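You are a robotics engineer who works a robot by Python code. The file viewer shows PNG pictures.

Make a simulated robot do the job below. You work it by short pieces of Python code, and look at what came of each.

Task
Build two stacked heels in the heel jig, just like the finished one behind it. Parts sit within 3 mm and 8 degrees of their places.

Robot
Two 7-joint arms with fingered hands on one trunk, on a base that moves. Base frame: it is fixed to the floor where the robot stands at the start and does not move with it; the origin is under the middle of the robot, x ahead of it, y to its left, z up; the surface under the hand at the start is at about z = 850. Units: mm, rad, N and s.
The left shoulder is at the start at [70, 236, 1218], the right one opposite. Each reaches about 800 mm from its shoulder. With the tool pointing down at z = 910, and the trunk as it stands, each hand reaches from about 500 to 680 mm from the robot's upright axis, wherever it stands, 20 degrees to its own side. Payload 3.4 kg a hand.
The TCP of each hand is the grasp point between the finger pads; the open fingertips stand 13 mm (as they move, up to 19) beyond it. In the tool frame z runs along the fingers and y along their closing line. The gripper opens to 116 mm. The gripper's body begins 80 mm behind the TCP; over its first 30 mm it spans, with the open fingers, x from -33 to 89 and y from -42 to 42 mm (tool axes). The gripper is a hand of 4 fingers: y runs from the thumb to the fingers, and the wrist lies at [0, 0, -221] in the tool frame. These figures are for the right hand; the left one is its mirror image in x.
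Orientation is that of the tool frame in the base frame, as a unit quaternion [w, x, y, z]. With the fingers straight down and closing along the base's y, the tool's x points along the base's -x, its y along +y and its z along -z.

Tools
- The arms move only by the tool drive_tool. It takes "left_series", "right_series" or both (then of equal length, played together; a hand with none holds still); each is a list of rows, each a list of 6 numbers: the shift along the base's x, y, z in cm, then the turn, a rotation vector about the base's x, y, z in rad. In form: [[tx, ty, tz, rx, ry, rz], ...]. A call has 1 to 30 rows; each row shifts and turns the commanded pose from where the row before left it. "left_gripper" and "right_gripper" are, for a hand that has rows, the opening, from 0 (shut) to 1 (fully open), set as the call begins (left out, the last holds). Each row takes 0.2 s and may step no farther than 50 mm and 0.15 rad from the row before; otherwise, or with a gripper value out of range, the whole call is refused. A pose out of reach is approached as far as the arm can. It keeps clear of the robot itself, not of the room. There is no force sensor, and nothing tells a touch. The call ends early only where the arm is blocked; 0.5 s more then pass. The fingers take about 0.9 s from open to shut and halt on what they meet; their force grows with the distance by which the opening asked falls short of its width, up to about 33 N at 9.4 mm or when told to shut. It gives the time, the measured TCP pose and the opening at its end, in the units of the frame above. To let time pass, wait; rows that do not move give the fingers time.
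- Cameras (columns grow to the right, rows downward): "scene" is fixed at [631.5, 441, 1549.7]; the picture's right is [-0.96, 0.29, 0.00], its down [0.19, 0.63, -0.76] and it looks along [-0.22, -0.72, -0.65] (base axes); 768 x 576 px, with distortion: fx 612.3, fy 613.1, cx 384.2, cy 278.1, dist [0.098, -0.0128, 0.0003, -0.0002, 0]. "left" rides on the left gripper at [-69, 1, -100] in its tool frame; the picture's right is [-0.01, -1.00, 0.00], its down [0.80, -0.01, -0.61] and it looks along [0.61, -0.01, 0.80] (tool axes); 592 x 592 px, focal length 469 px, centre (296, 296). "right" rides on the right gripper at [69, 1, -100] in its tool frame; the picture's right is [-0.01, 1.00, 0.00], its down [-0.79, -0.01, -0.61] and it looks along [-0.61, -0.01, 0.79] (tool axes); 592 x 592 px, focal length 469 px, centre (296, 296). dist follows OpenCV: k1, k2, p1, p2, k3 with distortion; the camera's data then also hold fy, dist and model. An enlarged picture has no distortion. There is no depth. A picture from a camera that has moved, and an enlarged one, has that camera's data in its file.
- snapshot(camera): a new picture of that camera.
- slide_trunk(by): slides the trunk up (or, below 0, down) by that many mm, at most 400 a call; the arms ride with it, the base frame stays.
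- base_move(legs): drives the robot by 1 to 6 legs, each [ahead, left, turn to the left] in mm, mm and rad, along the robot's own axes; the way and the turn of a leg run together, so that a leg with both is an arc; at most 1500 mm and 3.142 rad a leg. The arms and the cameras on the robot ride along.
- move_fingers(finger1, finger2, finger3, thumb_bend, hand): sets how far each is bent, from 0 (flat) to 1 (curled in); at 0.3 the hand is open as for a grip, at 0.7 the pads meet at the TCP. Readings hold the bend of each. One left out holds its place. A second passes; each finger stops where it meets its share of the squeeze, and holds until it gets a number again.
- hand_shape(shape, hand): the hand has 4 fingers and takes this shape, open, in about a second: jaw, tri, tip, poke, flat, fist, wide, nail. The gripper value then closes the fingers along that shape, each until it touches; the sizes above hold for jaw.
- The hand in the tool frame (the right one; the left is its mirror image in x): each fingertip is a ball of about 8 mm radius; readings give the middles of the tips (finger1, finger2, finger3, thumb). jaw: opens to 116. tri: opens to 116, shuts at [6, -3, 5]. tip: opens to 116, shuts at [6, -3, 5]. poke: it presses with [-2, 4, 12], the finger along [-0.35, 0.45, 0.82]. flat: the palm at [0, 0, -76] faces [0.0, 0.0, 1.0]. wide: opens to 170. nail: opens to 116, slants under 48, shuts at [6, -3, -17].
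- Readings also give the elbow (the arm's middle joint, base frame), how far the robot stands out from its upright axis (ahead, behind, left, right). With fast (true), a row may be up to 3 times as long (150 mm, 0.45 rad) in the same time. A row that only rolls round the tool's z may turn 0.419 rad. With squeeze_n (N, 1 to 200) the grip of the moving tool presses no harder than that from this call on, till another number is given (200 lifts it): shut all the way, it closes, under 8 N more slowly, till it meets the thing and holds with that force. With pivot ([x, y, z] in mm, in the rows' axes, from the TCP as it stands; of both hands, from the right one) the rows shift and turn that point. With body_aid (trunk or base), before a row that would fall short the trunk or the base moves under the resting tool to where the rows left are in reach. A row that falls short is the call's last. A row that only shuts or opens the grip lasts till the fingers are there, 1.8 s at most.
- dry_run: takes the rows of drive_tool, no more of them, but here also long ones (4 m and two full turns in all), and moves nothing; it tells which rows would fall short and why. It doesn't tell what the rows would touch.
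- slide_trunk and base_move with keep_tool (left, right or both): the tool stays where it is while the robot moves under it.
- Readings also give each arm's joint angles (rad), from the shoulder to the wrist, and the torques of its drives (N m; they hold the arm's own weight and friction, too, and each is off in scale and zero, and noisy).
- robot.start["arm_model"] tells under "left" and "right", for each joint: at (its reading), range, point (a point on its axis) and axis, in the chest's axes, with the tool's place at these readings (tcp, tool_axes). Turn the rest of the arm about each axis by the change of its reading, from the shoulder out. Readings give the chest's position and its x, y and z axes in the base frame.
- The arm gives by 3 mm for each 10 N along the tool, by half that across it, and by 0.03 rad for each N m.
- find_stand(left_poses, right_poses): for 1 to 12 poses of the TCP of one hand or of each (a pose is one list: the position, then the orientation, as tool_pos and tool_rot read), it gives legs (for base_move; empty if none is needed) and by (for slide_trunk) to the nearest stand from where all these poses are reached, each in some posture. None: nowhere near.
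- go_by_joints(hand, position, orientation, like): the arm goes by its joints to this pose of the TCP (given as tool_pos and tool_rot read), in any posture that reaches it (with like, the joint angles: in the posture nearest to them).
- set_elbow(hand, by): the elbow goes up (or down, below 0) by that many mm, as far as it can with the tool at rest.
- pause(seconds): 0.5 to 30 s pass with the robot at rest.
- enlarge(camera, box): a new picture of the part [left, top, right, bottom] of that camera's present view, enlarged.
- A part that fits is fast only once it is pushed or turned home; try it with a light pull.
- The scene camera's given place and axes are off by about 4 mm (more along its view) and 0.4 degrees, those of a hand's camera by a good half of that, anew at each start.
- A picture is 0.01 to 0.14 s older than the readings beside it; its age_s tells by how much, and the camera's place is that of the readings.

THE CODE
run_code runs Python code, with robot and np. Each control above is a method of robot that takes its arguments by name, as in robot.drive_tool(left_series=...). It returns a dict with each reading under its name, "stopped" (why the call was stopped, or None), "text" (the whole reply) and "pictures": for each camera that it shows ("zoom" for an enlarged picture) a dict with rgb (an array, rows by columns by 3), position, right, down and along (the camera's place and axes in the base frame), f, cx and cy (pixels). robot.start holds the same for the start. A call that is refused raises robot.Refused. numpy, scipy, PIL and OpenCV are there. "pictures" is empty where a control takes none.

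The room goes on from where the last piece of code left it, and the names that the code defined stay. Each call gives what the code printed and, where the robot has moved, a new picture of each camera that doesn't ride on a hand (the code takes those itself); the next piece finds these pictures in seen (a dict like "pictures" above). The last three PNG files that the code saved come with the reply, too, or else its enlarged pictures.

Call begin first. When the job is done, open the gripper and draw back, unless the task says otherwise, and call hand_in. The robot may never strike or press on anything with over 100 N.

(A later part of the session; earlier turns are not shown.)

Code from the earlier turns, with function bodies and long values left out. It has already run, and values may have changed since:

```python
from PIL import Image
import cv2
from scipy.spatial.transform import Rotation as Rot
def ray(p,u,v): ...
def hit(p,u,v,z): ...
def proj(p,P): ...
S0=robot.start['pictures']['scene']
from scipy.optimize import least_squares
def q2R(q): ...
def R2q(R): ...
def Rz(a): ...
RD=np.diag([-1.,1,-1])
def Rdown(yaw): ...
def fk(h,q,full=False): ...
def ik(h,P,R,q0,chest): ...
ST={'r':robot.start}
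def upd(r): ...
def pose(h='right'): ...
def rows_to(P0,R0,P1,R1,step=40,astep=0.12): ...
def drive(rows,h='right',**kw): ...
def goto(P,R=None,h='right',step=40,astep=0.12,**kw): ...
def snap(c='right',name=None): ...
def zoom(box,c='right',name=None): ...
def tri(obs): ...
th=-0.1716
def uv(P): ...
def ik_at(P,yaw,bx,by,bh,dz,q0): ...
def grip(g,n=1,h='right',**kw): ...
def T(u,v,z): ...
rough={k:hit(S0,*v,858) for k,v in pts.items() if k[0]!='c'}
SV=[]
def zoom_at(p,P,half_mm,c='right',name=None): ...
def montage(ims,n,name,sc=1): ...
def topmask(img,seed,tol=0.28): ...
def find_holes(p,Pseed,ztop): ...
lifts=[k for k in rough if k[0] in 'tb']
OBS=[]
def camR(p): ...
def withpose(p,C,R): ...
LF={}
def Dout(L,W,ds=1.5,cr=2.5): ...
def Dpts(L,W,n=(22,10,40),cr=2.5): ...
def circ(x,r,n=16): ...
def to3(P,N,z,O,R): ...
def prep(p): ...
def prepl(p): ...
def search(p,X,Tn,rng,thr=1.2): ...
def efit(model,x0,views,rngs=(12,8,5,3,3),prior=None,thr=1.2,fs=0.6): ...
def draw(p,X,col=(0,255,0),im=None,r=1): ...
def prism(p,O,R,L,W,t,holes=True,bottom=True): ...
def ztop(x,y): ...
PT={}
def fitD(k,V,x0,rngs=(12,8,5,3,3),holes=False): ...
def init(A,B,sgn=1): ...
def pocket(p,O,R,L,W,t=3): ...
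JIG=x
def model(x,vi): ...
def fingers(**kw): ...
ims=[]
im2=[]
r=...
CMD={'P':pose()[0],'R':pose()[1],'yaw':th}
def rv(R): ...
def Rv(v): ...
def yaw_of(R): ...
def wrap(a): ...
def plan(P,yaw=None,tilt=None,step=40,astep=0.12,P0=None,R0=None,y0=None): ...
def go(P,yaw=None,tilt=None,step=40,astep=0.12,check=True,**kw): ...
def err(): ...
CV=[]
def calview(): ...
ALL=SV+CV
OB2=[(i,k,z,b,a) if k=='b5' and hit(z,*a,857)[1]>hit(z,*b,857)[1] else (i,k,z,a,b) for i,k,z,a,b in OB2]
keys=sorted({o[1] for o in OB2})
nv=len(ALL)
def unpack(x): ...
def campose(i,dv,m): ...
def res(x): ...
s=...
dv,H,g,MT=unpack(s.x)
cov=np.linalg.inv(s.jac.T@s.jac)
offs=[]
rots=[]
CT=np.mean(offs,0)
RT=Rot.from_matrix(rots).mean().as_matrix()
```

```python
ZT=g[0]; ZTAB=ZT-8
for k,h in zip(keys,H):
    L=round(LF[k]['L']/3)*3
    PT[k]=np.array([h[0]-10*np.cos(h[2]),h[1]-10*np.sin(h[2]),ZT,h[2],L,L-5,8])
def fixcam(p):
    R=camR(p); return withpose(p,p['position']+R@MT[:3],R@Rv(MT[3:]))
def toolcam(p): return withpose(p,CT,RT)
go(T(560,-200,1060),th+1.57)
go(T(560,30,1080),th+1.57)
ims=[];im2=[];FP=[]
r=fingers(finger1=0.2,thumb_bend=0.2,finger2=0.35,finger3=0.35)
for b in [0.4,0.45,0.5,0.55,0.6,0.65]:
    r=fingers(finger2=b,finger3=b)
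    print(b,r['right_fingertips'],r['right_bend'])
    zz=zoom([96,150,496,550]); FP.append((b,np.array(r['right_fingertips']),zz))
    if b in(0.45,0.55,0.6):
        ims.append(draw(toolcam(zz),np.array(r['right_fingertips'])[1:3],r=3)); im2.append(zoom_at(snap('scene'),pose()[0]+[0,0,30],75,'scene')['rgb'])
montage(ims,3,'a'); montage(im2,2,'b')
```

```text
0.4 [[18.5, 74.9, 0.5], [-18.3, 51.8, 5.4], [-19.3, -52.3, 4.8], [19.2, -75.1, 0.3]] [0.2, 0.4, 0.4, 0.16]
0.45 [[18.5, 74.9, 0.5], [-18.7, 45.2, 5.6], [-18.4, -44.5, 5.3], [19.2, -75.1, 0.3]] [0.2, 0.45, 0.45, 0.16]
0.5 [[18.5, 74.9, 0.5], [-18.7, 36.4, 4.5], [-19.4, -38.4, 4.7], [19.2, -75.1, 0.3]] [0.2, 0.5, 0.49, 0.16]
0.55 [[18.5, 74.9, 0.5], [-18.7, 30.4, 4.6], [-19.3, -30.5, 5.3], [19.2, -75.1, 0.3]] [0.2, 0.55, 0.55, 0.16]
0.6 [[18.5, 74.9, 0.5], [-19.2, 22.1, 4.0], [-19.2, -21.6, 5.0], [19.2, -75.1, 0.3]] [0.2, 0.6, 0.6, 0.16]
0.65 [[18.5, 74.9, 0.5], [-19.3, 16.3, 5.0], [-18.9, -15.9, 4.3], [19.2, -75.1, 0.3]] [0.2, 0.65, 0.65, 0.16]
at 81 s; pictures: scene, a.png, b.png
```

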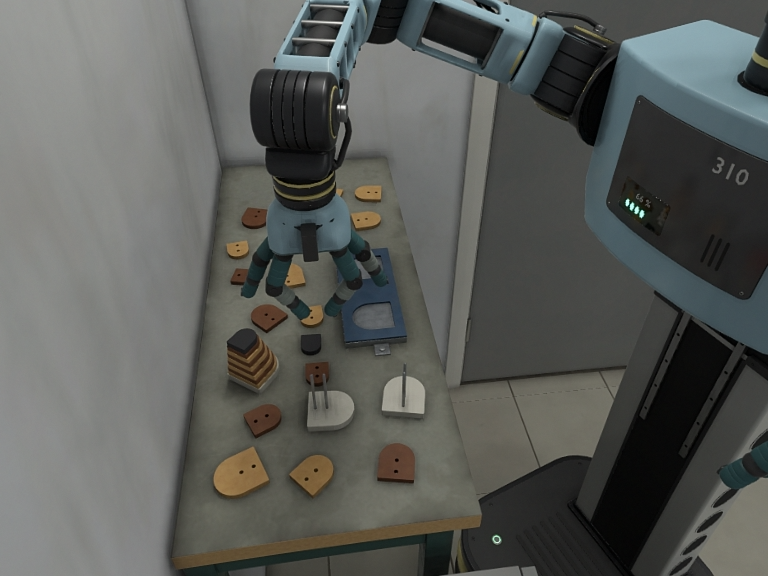

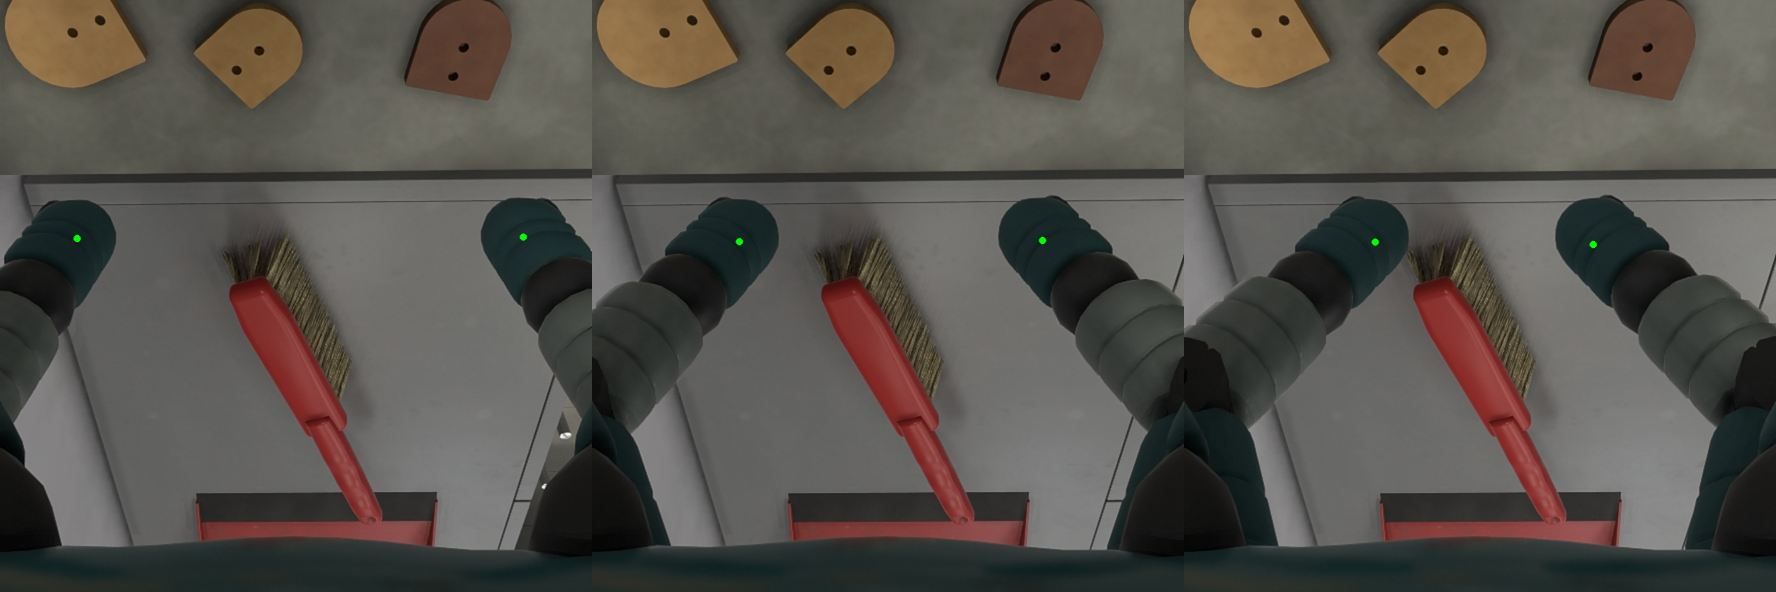

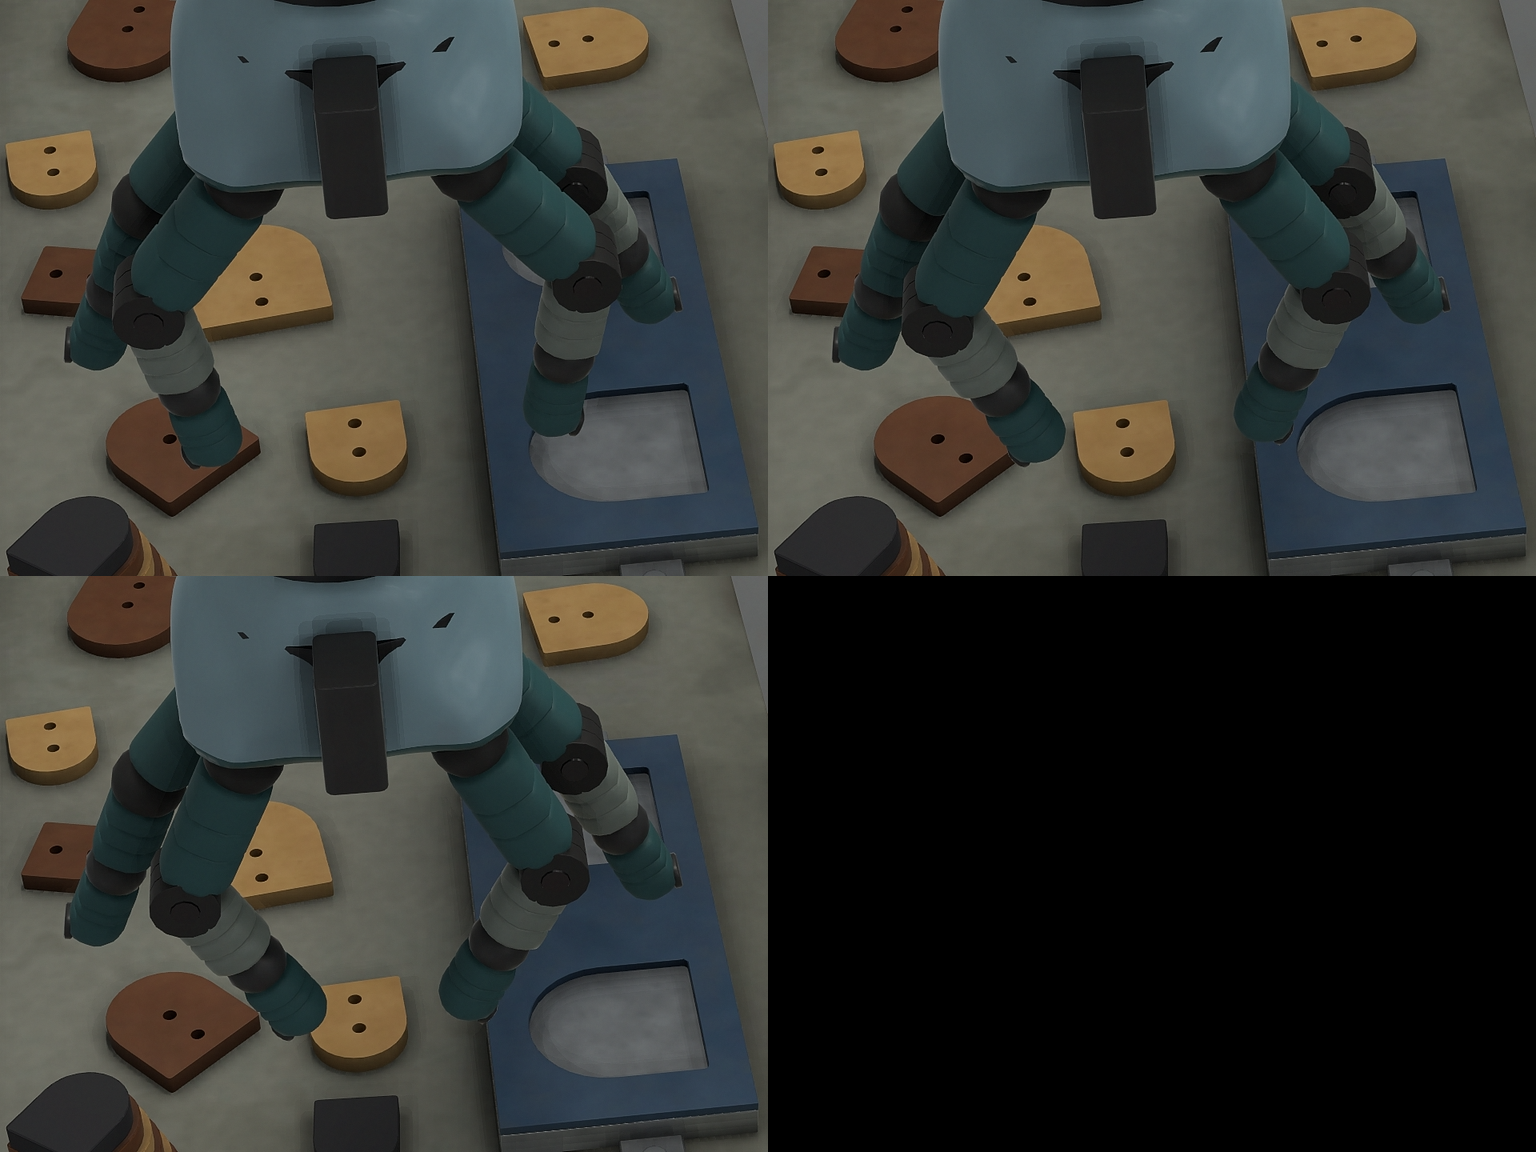

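```python
dd=[]
for i,k,z,a,b in OB2:
    p=ALL[i]['p']
    for c in (a,b):
        uvp=proj(p,hit(z,*c,ZT))[0]; u0,v0=int(round(uvp[0])),int(round(uvp[1]))
        if k[0]!='t' or not(10<u0<580 and 120<v0<400): continue
        w=p['rgb'][v0-7:v0+8,u0-7:u0+8,0].astype(float); bg=np.median(np.r_[w[0],w[-1],w[:,0],w[:,-1]]); d=np.clip(bg-w-12,0,None)
        yy,xx=np.mgrid[-7:8,-7:8]; dd.append([u0+(d*xx).sum()/d.sum()-uvp[0],v0+(d*yy).sum()/d.sum()-uvp[1],z['f']/p['f']])
dd=np.array(dd); print(np.median(dd,0),dd.std(0),len(dd))
for i,e in enumerate(ALL):
    C,R=campose(i,dv,MT); e['pb']=withpose(e['p'],C,R); e['zb']={k:withpose(z,C,R) for k,z in e['z'].items()}
for c in [(79,11),(480,5),(118,176),(448,172)]: print(((hit(ALL[0]['pb'],*c,864.4)-JIG[:3])@Rz(JIG[3])).round(1))
```

```text
[-0.36766565 -0.38198176  4.11106374] [0.05164732 0.05193904 0.43328648] 55
[ -15.5 -169.9    0.6]
[-16.3  49.4   0.6]
[  79.6 -171.1    0.6]
[78.6 49.6  0.6]
at 81 s; pictures: none, as the robot has not moved
```

```python
def half(p):
    if not p.get('hf'): p['cx']-=0.5; p['cy']-=0.5; p['hf']=True
    return p
for e in ALL:
    half(e['p']); [half(z) for z in e['z'].values()]
def snap(c='right',name=None):
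    p=half(dict(robot.snapshot(camera=c)['pictures'][c]))
    if name: Image.fromarray(p['rgb']).save(name+'.png')
    return p
def zoom(box,c='right',name=None):
    p=half(dict(robot.enlarge(camera=c,box=[float(b) for b in box])['pictures']['zoom']))
    if name: Image.fromarray(p['rgb']).save(name+'.png')
    return p
s=least_squares(res,s.x,loss='soft_l1',x_scale='jac'); dv,H,g,MT=unpack(s.x); print(g,MT)
offs=[];rots=[]
for i,e in enumerate(ALL):
    C,R=campose(i,dv,MT); Pp,Rr=e['pose']; offs.append(Rr.T@(C-Pp)); rots.append(Rr.T@R)
    e['pb']=withpose(e['p'],C,R); e['zb']={k:withpose(z,C,R) for k,z in e['z'].items()}
CT=np.mean(offs,0); RT=Rot.from_matrix(rots).mean().as_matrix(); print(CT)
ZT=g[0]; ZTAB=ZT-8
for k,h in zip(keys,H):
    L=round(LF[k]['L']/3)*3
    PT[k]=np.array([h[0]-10*np.cos(h[2]),h[1]-10*np.sin(h[2]),ZT,h[2],L,L-5,8])
def jigmodel(p,O,R,D):
    L,W,sp,x0,x1,y0,y1=D; Xs=[];Ts=[];Vs=[]
    for o in (O,O+R@[0,-sp,0]):
        a,b,c=pocket(p,o,R,L,W); Xs.append(a);Ts.append(b);Vs.append(c)
    ys=np.linspace(y0+3,y1-3,70); xs=np.linspace(x0+3,x1-3,30)
    P=np.vstack([np.c_[x0+0*ys,ys],np.c_[x1+0*ys,ys],np.c_[xs,y0+0*xs],np.c_[xs,y1+0*xs]])
    N=np.vstack([np.tile([-1,0],(70,1)),np.tile([1,0],(70,1)),np.tile([0,-1],(30,1)),np.tile([0,1],(30,1))])
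    a,b=to3(P,N,0,O,R); d=p['position']-a; d/=np.linalg.norm(d,axis=1)[:,None]; dn=((np.c_[N,0*N[:,0]]@R.T)*d).sum(1)
    return np.vstack(Xs+[a]),np.vstack(Ts+[b]),np.concatenate(Vs+[(dn<-0.02)|(dn>0.3)])
V=[ALL[i]['pb'] for i in (0,1,9,10,11,12,13,15)]+[e['zb'][k] for k in ('p1','p2') for e in SV if k in e['zb']]
def model(x,vi): return (V[vi],)+jigmodel(V[vi],x[:3],Rz(x[3]),x[4:])
x,info=efit(model,np.r_[JIG[:2],864.4,JIG[3:],-15.5,79.5,-170,50],len(V),rngs=(5,3,2,2)); print(x.round(3),info)
JIG=x; ims=[]
for vi in (0,4): 
    p,Xx,_,v=model(x,vi); ims.append(draw(p,Xx[v],r=.6))
PT['w1']=fitD('w1',[ALL[i]['zb']['w1'] for i in (8,9)],PT['w1']+[0,0,1,0,0,0,1.5],rngs=(5,3,2)); ims=ims[:2]
p=ALL[8]['pb']; A=hit(p,254,104,ZTAB+12); print(A)
A2=hit(S0,384,411,ZTAB+12);B2=hit(S0,424,413,ZTAB+12); yw=np.arctan2(*(A2-B2)[1::-1])-np.pi/2-np.pi; print(yw)
yw=th-np.radians(103); O=A-Rz(yw)@[0,29,0]
V=[ALL[8]['pb'],ALL[9]['pb']]
def model(x,vi): return (V[vi],)+prism(V[vi],np.r_[x[:2],ZTAB+12],Rz(x[2]),63,58,12,False,False)
x,info=efit(model,[O[0],O[1],yw],2,rngs=(10,6,3,2)); print(x,info); PT['w2']=np.r_[x[:2],ZTAB+12,x[2],63,58,12]; ims.append(draw(V[0],model(x,0)[1],r=.6))
p=ALL[3]['pb']; A=hit(p,258,150,ZTAB+9);B=hit(p,305,153,ZTAB+9)
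PT['k2']=fitD('k2',[e['zb']['k2'] for e in SV if 'k2' in e['zb']],init(A,B)+[36,31,9],rngs=(12,8,5,3,2))
PT['k1']=fitD('k1',[e['zb']['k1'] for e in SV if 'k1' in e['zb']],PT['k1']+[0,0,1,0,0,0,0],rngs=(5,3,2))
V=[ALL[i]['zb']['t16'] for i in (15,16)]; print(fitD('t16',V,PT['t16'],rngs=(5,3,2),holes=True))
V2=[SV[6]['zb']['sample'],SV[7]['pb'],SV[9]['zb']['sample']]
def model(x,vi): return (V2[vi],)+prism(V2[vi],x[:3],Rz(x[3]),36,31,9,holes=False,bottom=False)
xs,info=efit(model,PT['sample'],3,rngs=(5,3,2)); print(xs,info); PT['sample']=xs
montage([ims[i] for i in (0,1,2,3,5,7)],3,'a')
```

```text
[8.57396756e+02 1.32761170e-04 1.46627950e-04 1.59993399e+01] [-0.36324606  0.84313009 -1.22510964  0.00184695  0.00136318 -0.00350525]
[ 6.94166203e+01  3.66393587e-02 -1.03015870e+02]
[ 4.11708e+02 -2.22001e+02  8.65054e+02 -1.64000e-01  6.42650e+01
  5.93290e+01  1.20052e+02 -1.52330e+01  7.97010e+01 -1.70014e+02
  5.00050e+01] {'inl': 1768, 'n': 3477, 'rms': 0.24}
w1 [576.79 -83.83 861.44  -3.38  63.    58.06  10.5 ] {'inl': 179, 'n': 211, 'rms': 0.27}
[481.69330285 -50.29084132 861.39675567]
-5.0674415783725735
[454.85530555 -40.39646207  -1.96289973] {'inl': 101, 'n': 164, 'rms': 0.15}
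k2 [ 530.82 -582.28  858.17   -3.36   35.77   30.87    9.02] {'inl': 161, 'n': 207, 'rms': 0.37}
k1 [ 544.12 -222.92  858.51    1.36   35.78   30.81    9.05] {'inl': 369, 'n': 421, 'rms': 0.29}
t16 [ 3.2492e+02 -5.7400e+02  8.5729e+02 -3.2000e-01  5.3800e+01  4.8910e+01
  7.7700e+00] {'inl': 253, 'n': 286, 'rms': 0.24}
[ 3.24919379e+02 -5.74000898e+02  8.57292239e+02 -3.16743450e-01
  5.38010359e+01  4.89130761e+01  7.76861793e+00]
[ 655.4094405  -157.57764012  934.86352446   -2.38755685] {'inl': 204, 'n': 246, 'rms': 0.41}
at 81 s; pictures: a.png
```

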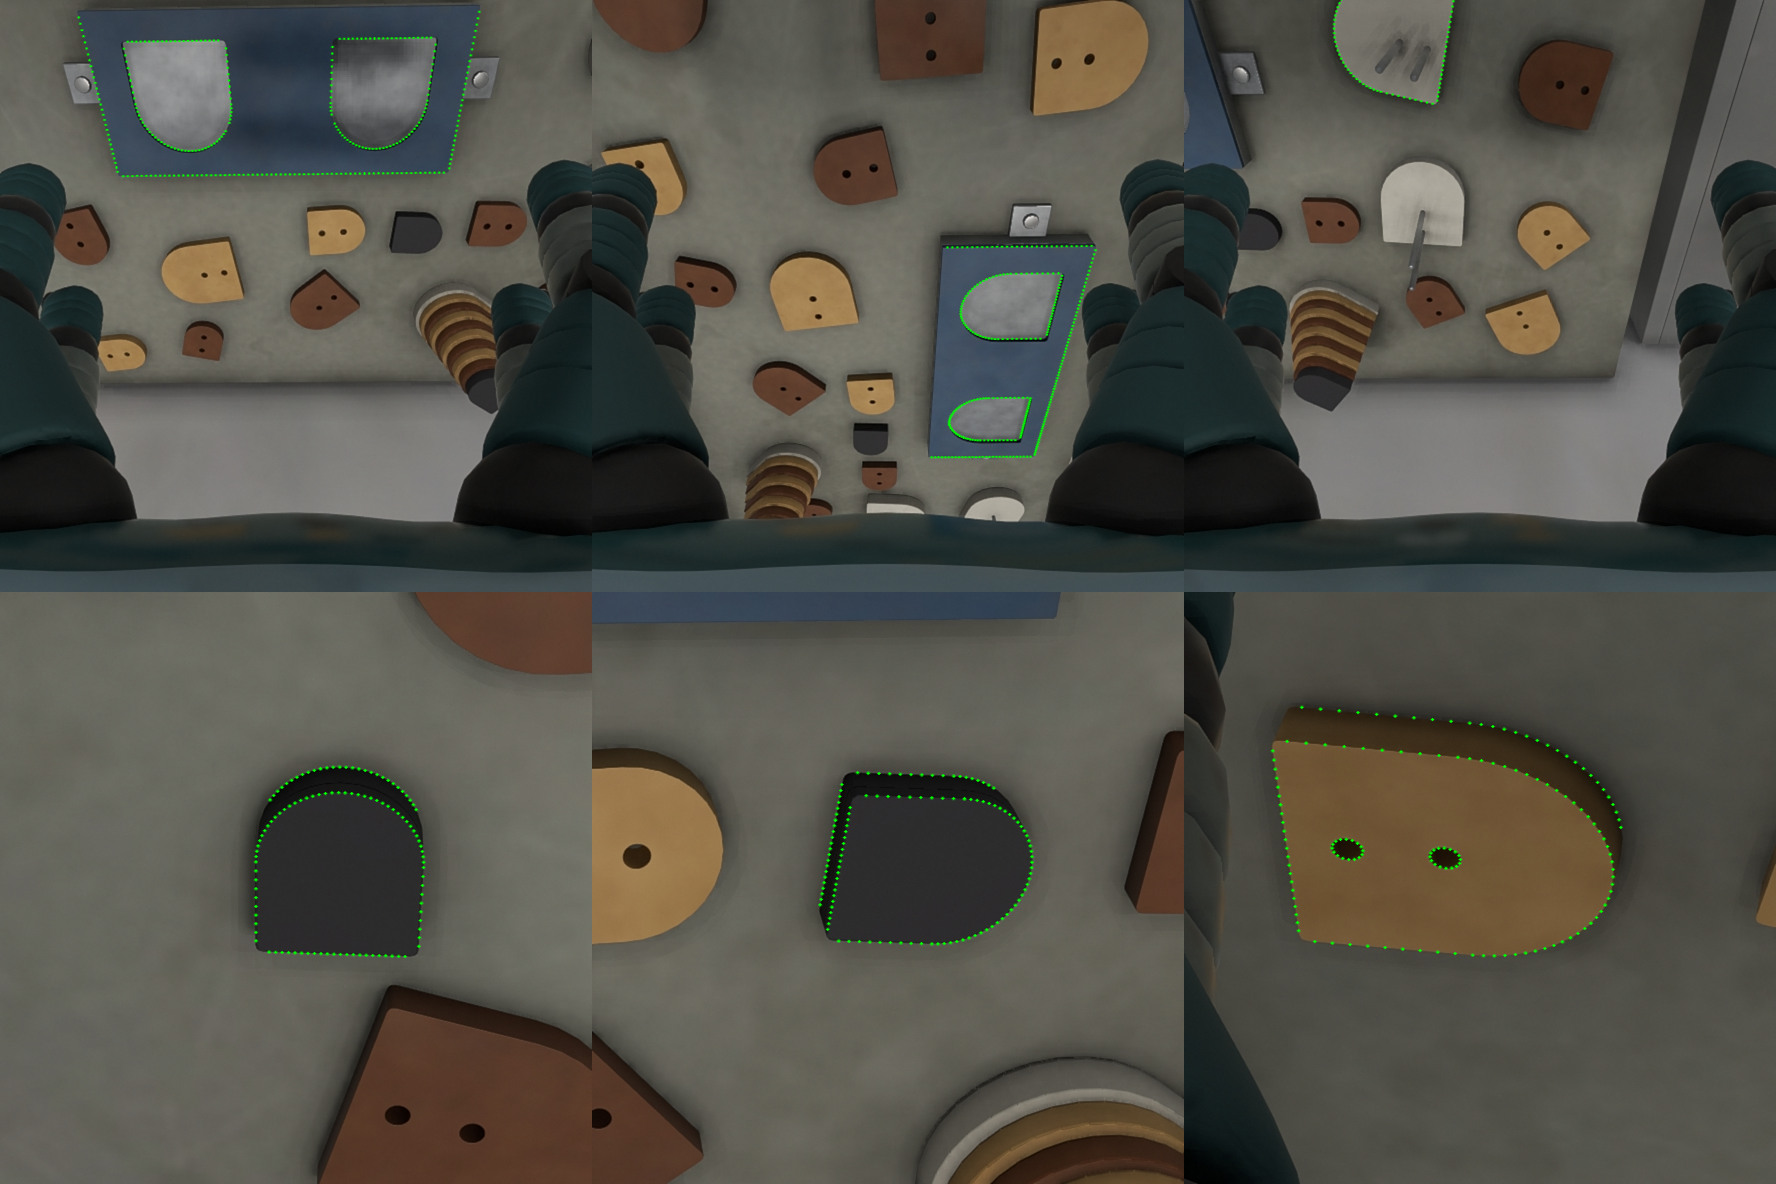

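```python
th=float(JIG[3])
print([uv(hit(ALL[3]['pb'],u,v,ZTAB)) for u,v in[(150,292),(450,293)]],[uv(hit(ALL[7]['pb'],u,v,ZTAB)) for u,v in[(150,291),(440,285)]],uv(hit(ALL[15]['pb'],296,476,ZTAB)))
for k in('k1','k2'): PT[k][2]=ZTAB+9; PT[k][4:]=[36,31,9]
PT['w1'][2]=ZTAB+12; PT['w1'][4:]=[63,58,12]
ZJ=ZTAB+15.3; JIG[2]=ZJ; JIG[4:6]=[64.35,59.4]
ONT=set(lifts+['k1','k2','w1','w2'])
POCK={1:np.r_[JIG[:2],0]+Rz(th)@[0.675,0,0],2:np.r_[JIG[:2],0]+Rz(th)@[0.675,-120,0]}
STK={1:[],2:[]}
def sdD(P,O,yaw,L,W,z0,z1):
    q=(P-np.r_[O[:2],0])@Rz(yaw); R=W/2; x=q[:,0]; y=abs(q[:,1])
    d2=np.where(x>L-R,np.hypot(x-(L-R),y)-R,np.hypot(np.maximum(-x,0),np.maximum(y-R,0))+np.minimum(np.maximum(-x,y-R),0))
    dz=np.maximum(z0-P[:,2],P[:,2]-z1)
    return np.hypot(np.maximum(d2,0),np.maximum(dz,0))+np.minimum(np.maximum(d2,dz),0)
def sdpins(P,O,yaw,z1):
    q=(P-np.r_[O[:2],0])@Rz(yaw)
    return np.min([np.hypot(np.hypot(q[:,0]-x,q[:,1]),np.maximum(P[:,2]-z1,0))-2 for x in(10,26)],0)
def obst(P,skip=()):
    D={}
    for k in ONT:
        x=PT[k]
        if k[0]=='w': D[k+'pins']=sdpins(P,x,x[3],ZTAB+82)
        if k not in skip: D[k]=sdD(P,x,x[3],x[4],x[5],0,x[2])
    x=PT['sample']; D['sample']=np.min([sdD(P,x,x[3],63-3*j,58-3*j,0,ZTAB+12+8*j+(1.5 if j==9 else 0)) for j in range(10)],0)
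    q=(P-np.r_[JIG[:2],0])@Rz(th)
    if 'jig' not in skip:
        D['jig']=np.linalg.norm(np.maximum(np.c_[abs(q[:,0]-32.2)-47.5,abs(q[:,1]+60)-110,P[:,2]-ZJ],0),axis=1)
        D['tabs']=np.linalg.norm(np.maximum(np.c_[abs(q[:,0]-32.2)-13,abs(q[:,1]+60)-131,P[:,2]-ZTAB-8],0),axis=1)
    for s_,l in STK.items():
        if l:
            D['pins%d'%s_]=sdpins(P,POCK[s_],th,ZJ-3+82)
            if 'stk%d'%s_ not in skip: D['stk%d'%s_]=np.min([sdD(P,POCK[s_],th,63-3*j,58-3*j,0,ZJ+9+8*j+(1 if j==9 else 0)) for j in range(len(l))],0)
    w=P@Rz(th); D['wall']=UW-w[:,0]; D['wall2']=w[:,1]-VW
    return D
UW=746;VW=-665
def tipyz(b): return np.interp(b,[0,.15,.2,.3,.4,.45,.5,.55,.6,.65,.7],[92,79,75,66,52,44.8,37.3,30.2,22.3,15.5,8]),np.interp(b,[0,.15,.2,.3],[-11,-2.5,.4,5])
def bend_for(y): return float(np.interp(y,[8,15.5,22.3,30.2,37.3,44.8,52,66],[.7,.65,.6,.55,.5,.45,.4,.3]))
def handsph(yt,bi):
    S=[]
    def seg(a,b,ra,rb,n=6):
        for s_ in np.linspace(0,1,n): S.append(np.r_[np.array(a)*(1-s_)+np.array(b)*s_,ra*(1-s_)+rb*s_])
    def finger(x,y,z):
        B=np.array([28,-76.]);Tp=np.array([y,z]); d=np.linalg.norm(Tp-B); l1,l2=42,49
        a=min((l1*l1-l2*l2+d*d)/(2*d),l1); hh=np.sqrt(max(l1*l1-a*a,0)); e=(Tp-B)/d; K=B+a*e+hh*np.array([e[1],-e[0]])
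        for sg in(1,-1):
            seg([x,sg*y,z],[x,sg*K[0],K[1]],8,10.5,10); seg([x,sg*K[0],K[1]],[x,sg*28,-76],11,10.5)
    finger(-19,yt,5)
    if bi is None: finger(19,yt,5)
    else: finger(19,*tipyz(bi))
    for x in(-20,0,20):
        for y in(-29,0,29): seg([x,y,-90],[x,y,-130],14,14,4)
    seg([-46,0,-95],[-46,0,-125],12,12,4); seg([40,0,-115],[76,0,-110],10,19,5); seg([0,0,-150],[0,0,-185],36,42,3); S.append([0,0,-221,62])
    return np.array(S)
def clear(P,R,yt,bi,skip=(),ups=(0,10,25,50)):
    S=handsph(yt,bi); W=np.vstack([S[:,:3]@R.T+P+[0,0,u] for u in ups]); r=np.tile(S[:,3],len(ups))
    D={k:float((v-r).min()) for k,v in obst(W,skip).items()}; k=min(D,key=D.get); return round(D[k],1),k
def com(L,W):
    R=W/2;a=L-R; A1=a*W;A2=np.pi*R*R/2; return (A1*a/2+A2*(a+4*R/3/np.pi))/(A1+A2)
def gpose(x,d,gap=0.3,cx=None,four=False):
    """d: tool yaw minus part yaw in quarter turns"""
    L,W,t=x[4:7]; c=(L/2 if d%2 else com(L,W)) if cx is None else cx; half_=(L if d%2 else W)/2
    yaw=x[3]+d*np.pi/2; yaw=th-0.45+(yaw-th+0.45)%(2*np.pi); R=Rdown(yaw)
    C=x[:3]+Rz(x[3])@[c,0,-t+gap+8]
    return C-R@[0 if four else -19,0,5],yaw,half_
def options(k,m=4.5):
    out=[]
    for d in range(4):
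        P,yaw,hf=gpose(PT[k],d,3.6 if k[0]=='w' else 0.3)
        out.append((d,round(yaw-th,2),[clear(P,Rdown(yaw),hf+8+m,bi,(k,)) for bi in(0.0,0.1,0.3)]))
    return out
for k in ['w1','w2']:
    for o in options(k): print(k,o)
ONT-= {'w1','w2'}; STK={1:['w'],2:['w']}
for pair in [('t8','t1'),('b13','b12'),('t14','t16'),('b7','b3'),('t2','t15'),('b11','b4'),('t6','t10'),('b5','b9'),('k1','k2')]:
    for k in pair:
        for o in options(k): print(k,o)
        ONT.discard(k)
    STK[1].append('x');STK[2].append('x')
ONT=set(lifts+['k1','k2','w1','w2']); STK={1:[],2:[]}
```

```text
[array([ 740.3, -601.2,  849.4]), array([ 744. , -350. ,  849.4])] [array([742.3, -68. , 849.4]), array([740.6, 172.9, 849.4])] [ 558.7 -664.3  849.4]
w1 (0, np.float64(3.07), [(4.6, 'b5'), (4.6, 'b5'), (-3.7, 'b5')])
w1 (1, np.float64(4.64), [(-0.2, 'w1pins'), (-0.2, 'w1pins'), (-0.2, 'w1pins')])
w1 (2, np.float64(-0.08), [(4.6, 'b5'), (4.6, 'b5'), (4.6, 'b5')])
w1 (3, np.float64(1.49), [(-0.2, 'w1pins'), (-0.2, 'w1pins'), (-0.2, 'w1pins')])
w2 (0, np.float64(4.48), [(3.4, 'w1pins'), (1.9, 'w1'), (-6.3, 'w1')])
w2 (1, np.float64(-0.23), [(-0.2, 'w2pins'), (-0.2, 'w2pins'), (-0.2, 'w2pins')])
w2 (2, np.float64(1.34), [(8.7, 'w2pins'), (8.7, 'w2pins'), (8.7, 'w2pins')])
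w2 (3, np.float64(2.91), [(-0.2, 'w2pins'), (-0.2, 'w2pins'), (-0.2, 'w2pins')])
t8 (0, np.float64(4.85), [(1.0, 'jig'), (-4.7, 'jig'), (7.8, 'b9')])
t8 (1, np.float64(0.13), [(8.3, 't6'), (2.6, 'b11'), (-7.7, 'b11')])
t8 (2, np.float64(1.71), [(2.9, 'jig'), (2.6, 'b9'), (-5.6, 'b9')])
t8 (3, np.float64(3.28), [(8.3, 'b7'), (2.6, 'b7'), (-6.8, 'b7')])
t1 (0, np.float64(0.39), [(10.9, 'b4'), (2.7, 'b4'), (-7.7, 'b4')])
t1 (1, np.float64(1.96), [(-33.2, 'wall'), (-25.2, 'wall'), (-9.2, 'wall')])
t1 (2, np.float64(3.54), [(-30.0, 'wall'), (-30.0, 'wall'), (-30.0, 'wall')])
t1 (3, np.float64(5.11), [(-4.0, 'wall'), (2.6, 't2'), (-7.7, 't2')])
b13 (0, np.float64(4.77), [(4.3, 't14'), (2.6, 't14'), (-7.7, 't14')])
b13 (1, np.float64(0.06), [(8.4, 't15'), (2.6, 't15'), (-7.7, 't15')])
b13 (2, np.float64(1.63), [(4.3, 't14'), (1.6, 'k2'), (-8.7, 'k2')])
b13 (3, np.float64(3.2), [(8.3, 'b11'), (2.6, 'b11'), (-7.7, 'b11')])
b12 (0, np.float64(1.25), [(-2.6, 'wall'), (5.6, 'wall'), (-8.7, 'k2')])
b12 (1, np.float64(2.83), [(-29.0, 'wall'), (-29.0, 'wall'), (-29.0, 'wall')])
b12 (2, np.float64(4.4), [(-26.2, 'wall'), (-18.0, 'wall'), (-1.5, 'wall')])
b12 (3, np.float64(-0.32), [(16.1, 't10'), (15.7, 't10'), (-0.9, 'k2')])
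t14 (0, np.float64(3.25), [(3.8, 'jig'), (2.6, 't15'), (0.4, 't15')])
t14 (1, np.float64(4.82), [(13.4, 'b11'), (16.8, 'b11'), (31.7, 'b11')])
t14 (2, np.float64(0.11), [(8.3, 't16'), (2.6, 't16'), (-7.7, 't16')])
t14 (3, np.float64(1.68), [(38.8, 'k2'), (37.8, 't16'), (23.2, 't16')])
t16 (0, np.float64(-0.15), [(51.6, 't15'), (51.6, 't15'), (51.6, 't15')])
t16 (1, np.float64(1.42), [(4.3, 't15'), (4.3, 't15'), (4.3, 't15')])
t16 (2, np.float64(2.99), [(43.5, 'wall2'), (45.9, 't15'), (31.4, 't15')])
t16 (3, np.float64(4.56), [(4.3, 't15'), (4.3, 't15'), (-1.4, 't15')])
b7 (0, np.float64(5.45), [(1.2, 'sample'), (-0.6, 'sample'), (-3.7, 't6')])
b7 (1, np.float64(0.73), [(8.3, 'b9'), (2.6, 'b9'), (-7.7, 't6')])
b7 (2, np.float64(2.3), [(3.6, 'wall'), (10.1, 'wall'), (19.0, 't6')])
b7 (3, np.float64(3.88), [(6.1, 'wall'), (7.8, 'sample'), (6.4, 'sample')])
b3 (0, np.float64(4.5), [(8.3, 't2'), (3.2, 't2'), (9.6, 't2')])
b3 (1, np.float64(-0.21), [(71.9, 't2'), (71.9, 't2'), (71.9, 't2')])
b3 (2, np.float64(1.36), [(31.2, 't2'), (30.9, 't2'), (34.5, 't2')])
b3 (3, np.float64(2.93), [(59.8, 't2'), (56.9, 't2'), (46.1, 't2')])
t2 (0, np.float64(3.86), [(22.1, 'b4'), (22.4, 'b4'), (32.2, 'b4')])
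t2 (1, np.float64(5.43), [(84.5, 'b4'), (84.5, 'b4'), (84.5, 'b4')])
t2 (2, np.float64(0.72), [(10.4, 'b4'), (10.1, 'b4'), (21.4, 'b4')])
t2 (3, np.float64(2.29), [(52.8, 'b5'), (54.0, 'b5'), (59.6, 'b4')])
t15 (0, np.float64(-0.35), [(44.4, 'k2'), (44.4, 'k2'), (44.4, 'k2')])
t15 (1, np.float64(1.22), [(34.6, 'wall2'), (34.6, 'wall2'), (34.6, 'wall2')])
t15 (2, np.float64(2.79), [(20.8, 'k2'), (12.9, 'k2'), (2.6, 'k2')])
t15 (3, np.float64(4.36), [(13.8, 'k2'), (8.0, 'k2'), (-0.2, 'k2')])
b11 (0, np.float64(0.21), [(1.0, 'jig'), (-4.7, 'jig'), (-7.5, 'jig')])
b11 (1, np.float64(1.79), [(9.2, 't10'), (9.7, 't10'), (23.4, 't10')])
b11 (2, np.float64(3.36), [(21.3, 'k2'), (25.7, 'k2'), (36.3, 'jig')])
b11 (3, np.float64(4.93), [(9.8, 'tabs'), (3.9, 'tabs'), (7.6, 'tabs')])
b4 (0, np.float64(3.58), [(-2.3, 'wall'), (-2.3, 'wall'), (-2.3, 'wall')])
b4 (1, np.float64(5.15), [(24.9, 'sample'), (24.9, 'sample'), (24.9, 'sample')])
b4 (2, np.float64(0.44), [(-18.8, 'sample'), (-21.2, 'sample'), (-15.5, 'sample')])
b4 (3, np.float64(2.01), [(-3.0, 'wall'), (2.6, 'b5'), (5.6, 'b5')])
t6 (0, np.float64(1.64), [(1.0, 'jig'), (-4.7, 'jig'), (-8.3, 'jig')])
t6 (1, np.float64(3.21), [(0.2, 'k1'), (0.2, 'k1'), (0.2, 'k1')])
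t6 (2, np.float64(4.78), [(-24.0, 'stk1'), (-21.7, 'stk1'), (-9.5, 'stk1')])
t6 (3, np.float64(0.07), [(0.2, 'k1'), (0.2, 'k1'), (-1.6, 'jig')])
t10 (0, np.float64(1.71), [(-53.5, 'wall'), (-44.9, 'wall'), (-27.7, 'wall')])
t10 (1, np.float64(3.28), [(-62.0, 'wall'), (-62.0, 'wall'), (-62.0, 'wall')])
t10 (2, np.float64(4.85), [(-43.0, 'wall'), (-34.4, 'wall'), (-17.3, 'wall')])
t10 (3, np.float64(0.14), [(7.9, 'wall'), (7.9, 'wall'), (7.9, 'wall')])
b5 (0, np.float64(1.54), [(-10.3, 'sample'), (-10.7, 'sample'), (-9.1, 'sample')])
b5 (1, np.float64(3.11), [(1.2, 'k1'), (1.2, 'k1'), (1.2, 'k1')])
b5 (2, np.float64(4.68), [(4.7, 'sample'), (3.8, 'sample'), (8.9, 'sample')])
b5 (3, np.float64(-0.03), [(1.2, 'k1'), (-2.0, 'jig'), (-2.8, 'jig')])
b9 (0, np.float64(2.89), [(-47.4, 'wall'), (-47.4, 'wall'), (-47.4, 'wall')])
b9 (1, np.float64(4.46), [(-41.3, 'wall'), (-32.9, 'wall'), (-16.1, 'wall')])
b9 (2, np.float64(-0.25), [(20.0, 'wall'), (20.0, 'wall'), (20.0, 'wall')])
b9 (3, np.float64(1.32), [(-22.6, 'wall'), (-14.2, 'wall'), (2.6, 'wall')])
k1 (0, np.float64(1.52), [(-24.0, 'stk1'), (-21.7, 'stk1'), (-8.3, 'jig')])
k1 (1, np.float64(3.09), [(11.8, 'sample'), (13.0, 'sample'), (7.0, 'sample')])
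k1 (2, np.float64(4.66), [(-20.4, 'sample'), (-22.5, 'sample'), (-20.5, 'sample')])
k1 (3, np.float64(-0.05), [(5.1, 'jig'), (2.5, 'jig'), (2.6, 'jig')])
k2 (0, np.float64(3.09), [(29.7, 'wall'), (29.7, 'wall'), (29.7, 'wall')])
k2 (1, np.float64(4.66), [(43.2, 'wall'), (51.8, 'wall'), (69.2, 'wall')])
k2 (2, np.float64(-0.05), [(77.9, 'jig'), (84.6, 'jig'), (99.4, 'jig')])
k2 (3, np.float64(1.52), [(47.1, 'wall'), (55.7, 'wall'), (64.5, 'wall2')])
at 81 s; pictures: none, as the robot has not moved
```

```python
def toolpose(pc):
    R=camR(pc)@RT.T; return pc['position']-R@CT,R
def fingsph():
    S=[]
    for t in ST['r']['right_fingertips']:
        x,y,z=t; sg=np.sign(y); y=abs(y); x=19*np.sign(x)
        B=np.array([28,-76.]);Tp=np.array([y,z]); d=np.linalg.norm(Tp-B); l1,l2=42,49
        a=min((l1*l1-l2*l2+d*d)/(2*d),l1); hh=np.sqrt(max(l1*l1-a*a,0)); e=(Tp-B)/d; K=B+a*e+hh*np.array([e[1],-e[0]])
        for s_ in np.linspace(0,1,12):
            S.append([x,sg*(y+(K[0]-y)*s_),z+(K[1]-z)*s_,9.3+3*s_]); S.append([x,sg*(K[0]+(28-K[0])*s_),K[1]+(-76-K[1])*s_,12.5])
    return np.array(S)
def visible(p,X,S=None):
    """not hidden by fingers or palm"""
    Pt,Rt=toolpose(p); Xt=(X-Pt)@Rt; S=fingsph() if S is None else S
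    d=Xt-CT; n=np.linalg.norm(d,axis=1); d=d/n[:,None]; c=S[:,:3]-CT
    t=np.minimum(d@c.T,n[:,None]); dist=np.linalg.norm(c[None]-t[...,None]*d[:,None],axis=2)
    dc=d@RT
    return (dist>S[:,3]).all(1)&(dc[:,1]/dc[:,2]<0.45)&(dc[:,2]>0)
def zoom_pts(X,margin=14,minh=50):
    p=fixcam(snap()); a=proj(p,X); lo=a.min(0)-margin; hi=a.max(0)+margin; h=min(max((hi-lo).max()/2,minh),296); c=np.clip((lo+hi)/2,h,592-h)
    return fixcam(zoom([max(c[0]-h,0),max(c[1]-h,0),min(c[0]+h,592),min(c[1]+h,592)]))
def holes_of(k): return k[0] in 'tb'
def vis_size(k):
    L,W,t=PT[k][4:7]
    return {'w':(L,W,t-.5),'k':(L-.2,W-.2,t)}.get(k[0],(L-.2,W-.15,t-.27))
LASTIM={}
def meas_part(k,rngs=(24,14,8,4,3,2)):
    x=PT[k]; L,W,t=vis_size(k); P,N=Dpts(L,W)
    p=zoom_pts(to3(P,N,0,x[:3],Rz(x[3]))[0],22); S=fingsph()
    def model(y,vi):
        X,Tn,v=prism(p,y[:3],Rz(y[3]),L,W,t,holes_of(k),k[0]!='w'); return p,X,Tn,v&vis
    vis=visible(p,prism(p,x[:3],Rz(x[3]),L,W,t,holes_of(k),k[0]!='w')[0],S)
    best=None
    for o in [(0,0,0),(1,0,0),(-1,0,0),(0,1,0),(0,-1,0),(0,0,1.5),(0,0,-1.5)]:
        y,info=efit(model,x[:4]+np.r_[o,0],1,rngs=rngs if o==(0,0,0) else rngs[1:])
        if best is None or info['inl']>best[1]['inl']: best=(y,info)
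        if info['inl']>0.88*info['n']: break
    y,info=best; _,X,_,v=model(y,0); LASTIM['part']=draw(p,X[v])
    return np.r_[y,x[4:]],toolpose(p),info
def nudge(dP,dR=np.zeros(3),n=1,**kw):
    n=max(n,int(np.ceil(np.linalg.norm(dP)/40)))
    r=drive([list(map(float,np.r_[np.array(dP)/10/n,np.array(dR)/n]))]*n,**kw)
    CMD['P']=CMD['P']+dP; CMD['R']=Rv(dR)@CMD['R']; CMD['yaw']+=dR[2]
    if r['stopped'] or 'out of reach' in r['text']: print(r['text']); raise RuntimeError('nudge stopped')
    return r
def grasp_err(k,d,gap,up,**kw):
    x,(Pt,Rt),info=meas_part(k); P,yaw,hf=gpose(x,d,gap,**kw)
    dP=P+[0,0,up]-Pt; dR=rv(Rdown(yaw)@Rt.T)
    print(k,'up',up,'dP',dP.round(2),'dR',(dR*1000).round(1),info,(x[:3]-PT[k][:3]).round(1),round(x[3]-PT[k][3],4))
    if info['inl']<0.6*info['n'] or info['inl']<35: raise RuntimeError('poor fit')
    return dP,dR
k='b3';d=1
P,yaw,hf=gpose(PT[k],d); b=bend_for(hf+8+4.5)
fingers(finger1=0.1,thumb_bend=0.1,finger2=b,finger3=b); print(ST['r']['right_fingertips'])
go(np.r_[P[:2],1020],yaw); go(P+[0,0,100]); go(P+[0,0,30]); print(err(),ST['r']['right_joint angles'])
dP,dR=grasp_err(k,d,0.3,30); im1=LASTIM['part']
nudge(dP+[0,0,-24],dR,2)
dP,dR=grasp_err(k,d,0.3,6)
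montage([im1,LASTIM['part'],snap()['rgb']],3,'a')
```

```text
[[18.9, 84.4, -5.0], [-19.4, 38.4, 4.8], [-19.5, -38.1, 4.8], [18.5, -84.0, -5.1]]
Traceback (most recent call last):
  File "code27", line 56, in <module>
    go(np.r_[P[:2],1020],yaw); go(P+[0,0,100]); go(P+[0,0,30]); print(err(),ST['r']['right_joint angles'])
                               ~~^^^^^^^^^^^^^
  File "code21", line 24, in go
    if 'every row is in reach' not in t: raise RuntimeError(t)
                                         ^^^^^^^^^^^^^^^^^^^^^
RuntimeError: right hand would fall short: row 2 (row 2: joint 3, 7 at its end (1 is at the shoulder); short by 6.0 mm and 0.0 rad; another posture of the arm reaches the last pose; with body_aid the robot looks for a place from which the rows are in reach)
right fingertips at the last pose, as now bent (base frame): [[476.0, 119.0, 969.0], [495.0, 62.0, 960.0], [467.0, -10.0, 960.0], [415.0, -38.0, 969.0]]
at 85 s; pictures: scene
```

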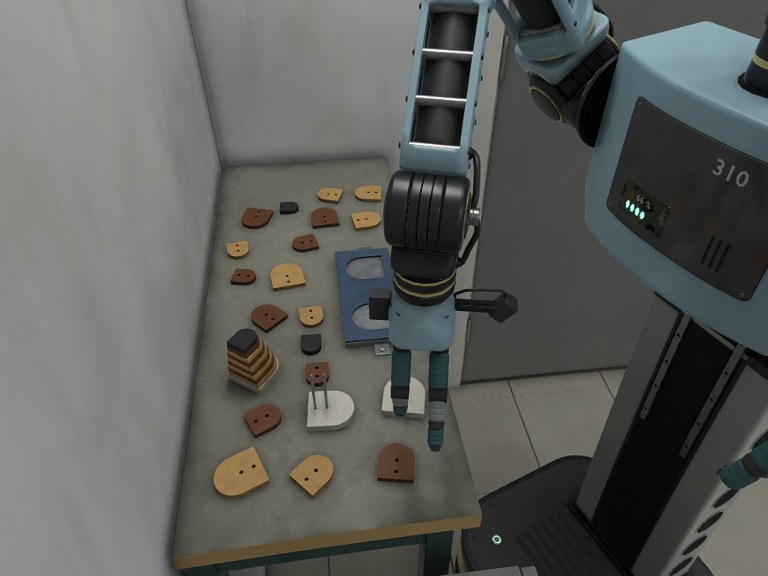

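```python
print(ST['r']['right_joint angles'],ST['r']['right_elbow'])
k='b3';d=2
P,yaw,hf=gpose(PT[k],d); b=bend_for(hf+8+4.5)
go(np.r_[P[:2],1020],yaw); print(ST['r']['right_joint angles'],ST['r']['right_elbow'])
r=upd(robot.set_elbow(hand='right',by=-120)); print(r['right_joint angles'],r['right_elbow'],err())
fingers(finger2=b,finger3=b); print(ST['r']['right_fingertips'])
go(P+[0,0,100]); go(P+[0,0,30]); print(err(),ST['r']['right_joint angles'])
dP,dR=grasp_err(k,d,0.3,30); im1=LASTIM['part']
nudge(dP+[0,0,-24],dR,2)
dP,dR=grasp_err(k,d,0.3,6)
montage([im1,LASTIM['part'],snap()['rgb']],3,'a')
```

```text
[2.529, -0.01, -2.498, 1.852, -0.473, 0.829, 3.018] [336.5, -176.3, 1428.8]
[2.265, 0.325, -2.232, 1.871, -0.981, 1.075, 1.724] [390.7, -253.5, 1374.3]
[1.728, 0.522, -1.655, 1.873, -1.44, 1.527, 1.901] [429.3, -291.4, 1254.1] (array([-4.2,  3.9,  2.1]), array([-2.,  3., -2.]))
[[18.9, 84.4, -5.0], [-19.0, 36.2, 4.2], [-18.5, -35.9, 4.1], [18.5, -84.0, -5.1]]
(array([-7.3,  1.8,  2.2]), array([-5.,  4., -1.])) [1.515, 0.49, -1.817, 1.829, -1.689, 1.323, 1.918]
b3 up 30 dP [ 7.74 -0.83 -2.15] dR [ 3.9 -4.   1.7] {'inl': 100, 'n': 136, 'rms': 0.48} [ 0.5  0.6 -0.4] 0.0018
b3 up 6 dP [-1.06  0.18  0.5 ] dR [-0.   3.1  2.1] {'inl': 97, 'n': 138, 'rms': 0.48} [-0.1 -0.4 -1.9] 0.0032
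at 94 s; pictures: scene, a.png
```

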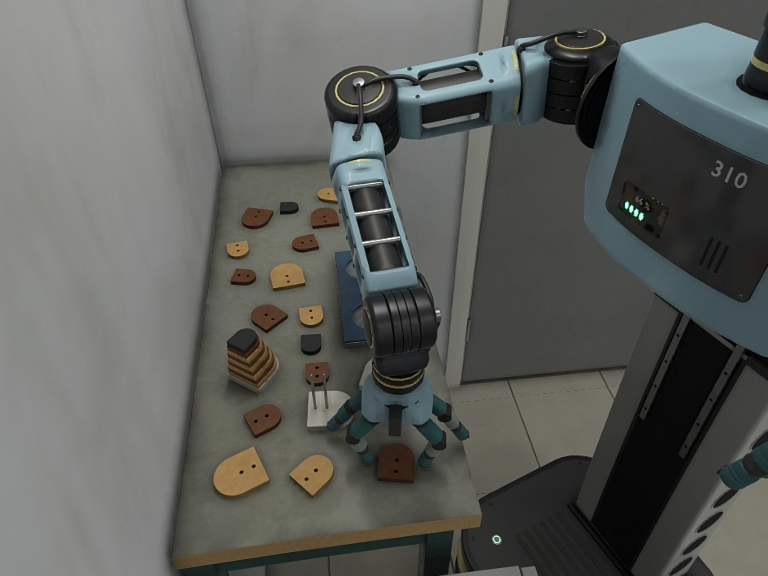

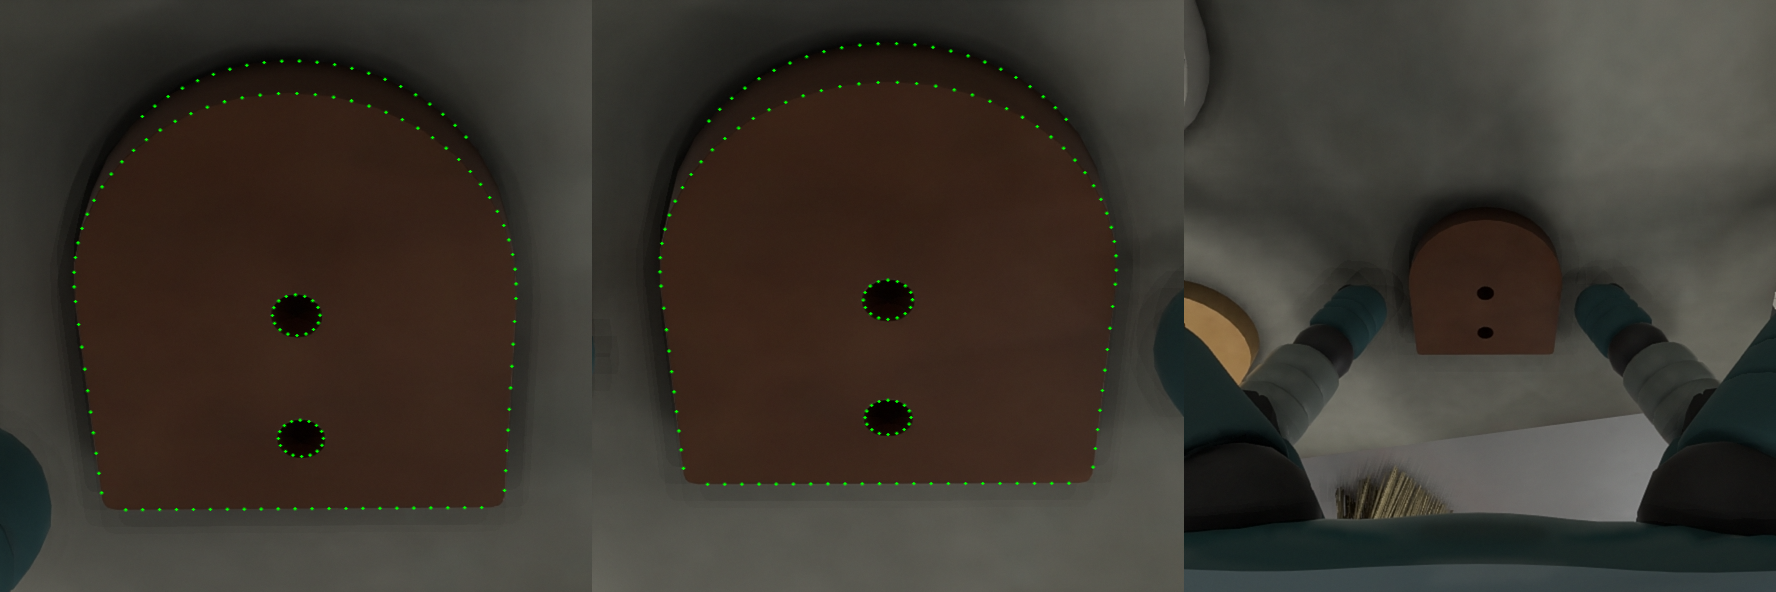

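```python
def tipim(): return zoom([110,260,230,380])['rgb'],zoom([370,260,490,380])['rgb']
def shift(a,b):
    def m(im):
        f=cv2.GaussianBlur(im.astype(np.float32),(0,0),2); return np.clip(((f[...,1]+f[...,2])/2-f[...,0])/(f.mean(2)+10)/0.25,0,1)
    A,B=m(a),m(b); yy,xx=np.mgrid[:A.shape[0],:A.shape[1]]
    c=lambda M:np.array([(M*xx).sum(),(M*yy).sum()])/M.sum()
    return (c(B*(B>.5))-c(A*(A>.5))).round(1)
ref=tipim()
nudge(dP+[0,0,-3.5],dR*0.5,2)
ims=[]
for i in range(7):
    dP,dR=grasp_err(k,d,0.3,0); t=tipim()
    print('   ',shift(ref[0],t[0]),shift(ref[1],t[1]),ST['r']['right_joint torques'],ST['r']['right_fingertips'][1:3])
    ims.append(t[0])
    if dP[2]>1.0 or max(abs(shift(ref[0],t[0])).max(),abs(shift(ref[1],t[1])).max())>8: break
    nudge(np.array([0,0,-0.7]))
nudge(np.array([0,0,5.]))
montage(ims,4,'a',.6)
```

```text
b3 up 0 dP [-0.93 -0.86 -2.68] dR [-2.1  4.4  1.5] {'inl': 101, 'n': 138, 'rms': 0.49} [-0.1 -0.3 -0.3] 0.0018
    [-0.1 -0.3] [ 0.3 -0. ] [11.85, -0.57, 5.72, 0.67, -0.11, -0.04, 0.03] [[-19.0, 36.2, 4.2], [-18.5, -35.9, 4.1]]
b3 up 0 dP [-0.9  -1.01 -2.56] dR [-2.5  4.6  1.8] {'inl': 94, 'n': 138, 'rms': 0.46} [-0.1 -0.4 -0.2] 0.0022
    [-0.1 -0.1] [ 0.2 -0.2] [12.3, -0.46, 5.85, 0.97, -0.03, 0.0, 0.03] [[-19.0, 36.2, 4.2], [-18.5, -35.9, 4.1]]
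b3 up 0 dP [-1.22 -1.03 -2.38] dR [-2.5  4.6  1.1] {'inl': 96, 'n': 138, 'rms': 0.43} [-0.  -0.4 -0.3] 0.0016
    [-0.1 -0.1] [0.3 0. ] [12.03, -0.52, 5.74, 0.49, -0.04, -0.08, -0.01] [[-19.0, 36.2, 4.2], [-18.5, -35.9, 4.1]]
b3 up 0 dP [-1.08 -0.93 -0.65] dR [-3.5  4.4  1.5] {'inl': 101, 'n': 138, 'rms': 0.48} [-0.2 -0.7  0.5] 0.0021
    [-0.2 -0.2] [0.4 0.2] [11.77, 0.33, 5.71, 0.86, -0.03, 0.01, -0.03] [[-19.0, 36.2, 4.2], [-18.5, -35.9, 4.1]]
b3 up 0 dP [-1.11 -0.69 -0.61] dR [-3.9  3.9  0.6] {'inl': 95, 'n': 138, 'rms': 0.41} [-0.3 -0.6  0.5] 0.0012
    [-0.2 -0.3] [-0.2 -0.1] [12.06, 0.43, 5.44, 0.61, -0.01, 0.15, -0.04] [[-18.3, 35.3, 5.7], [-18.5, -35.9, 4.1]]
b3 up 0 dP [-1.74 -1.2  -0.4 ] dR [-6.1  0.5 -1.7] {'inl': 102, 'n': 138, 'rms': 0.43} [-1.   0.  -1.2] -0.0001
    [4.1 1.2] [-8.5  3. ] [11.41, 0.23, 4.99, 0.85, -0.04, -0.07, 0.03] [[-18.9, 35.5, 4.8], [-18.5, -35.9, 4.1]]
at 98 s; pictures: scene, a.png
```

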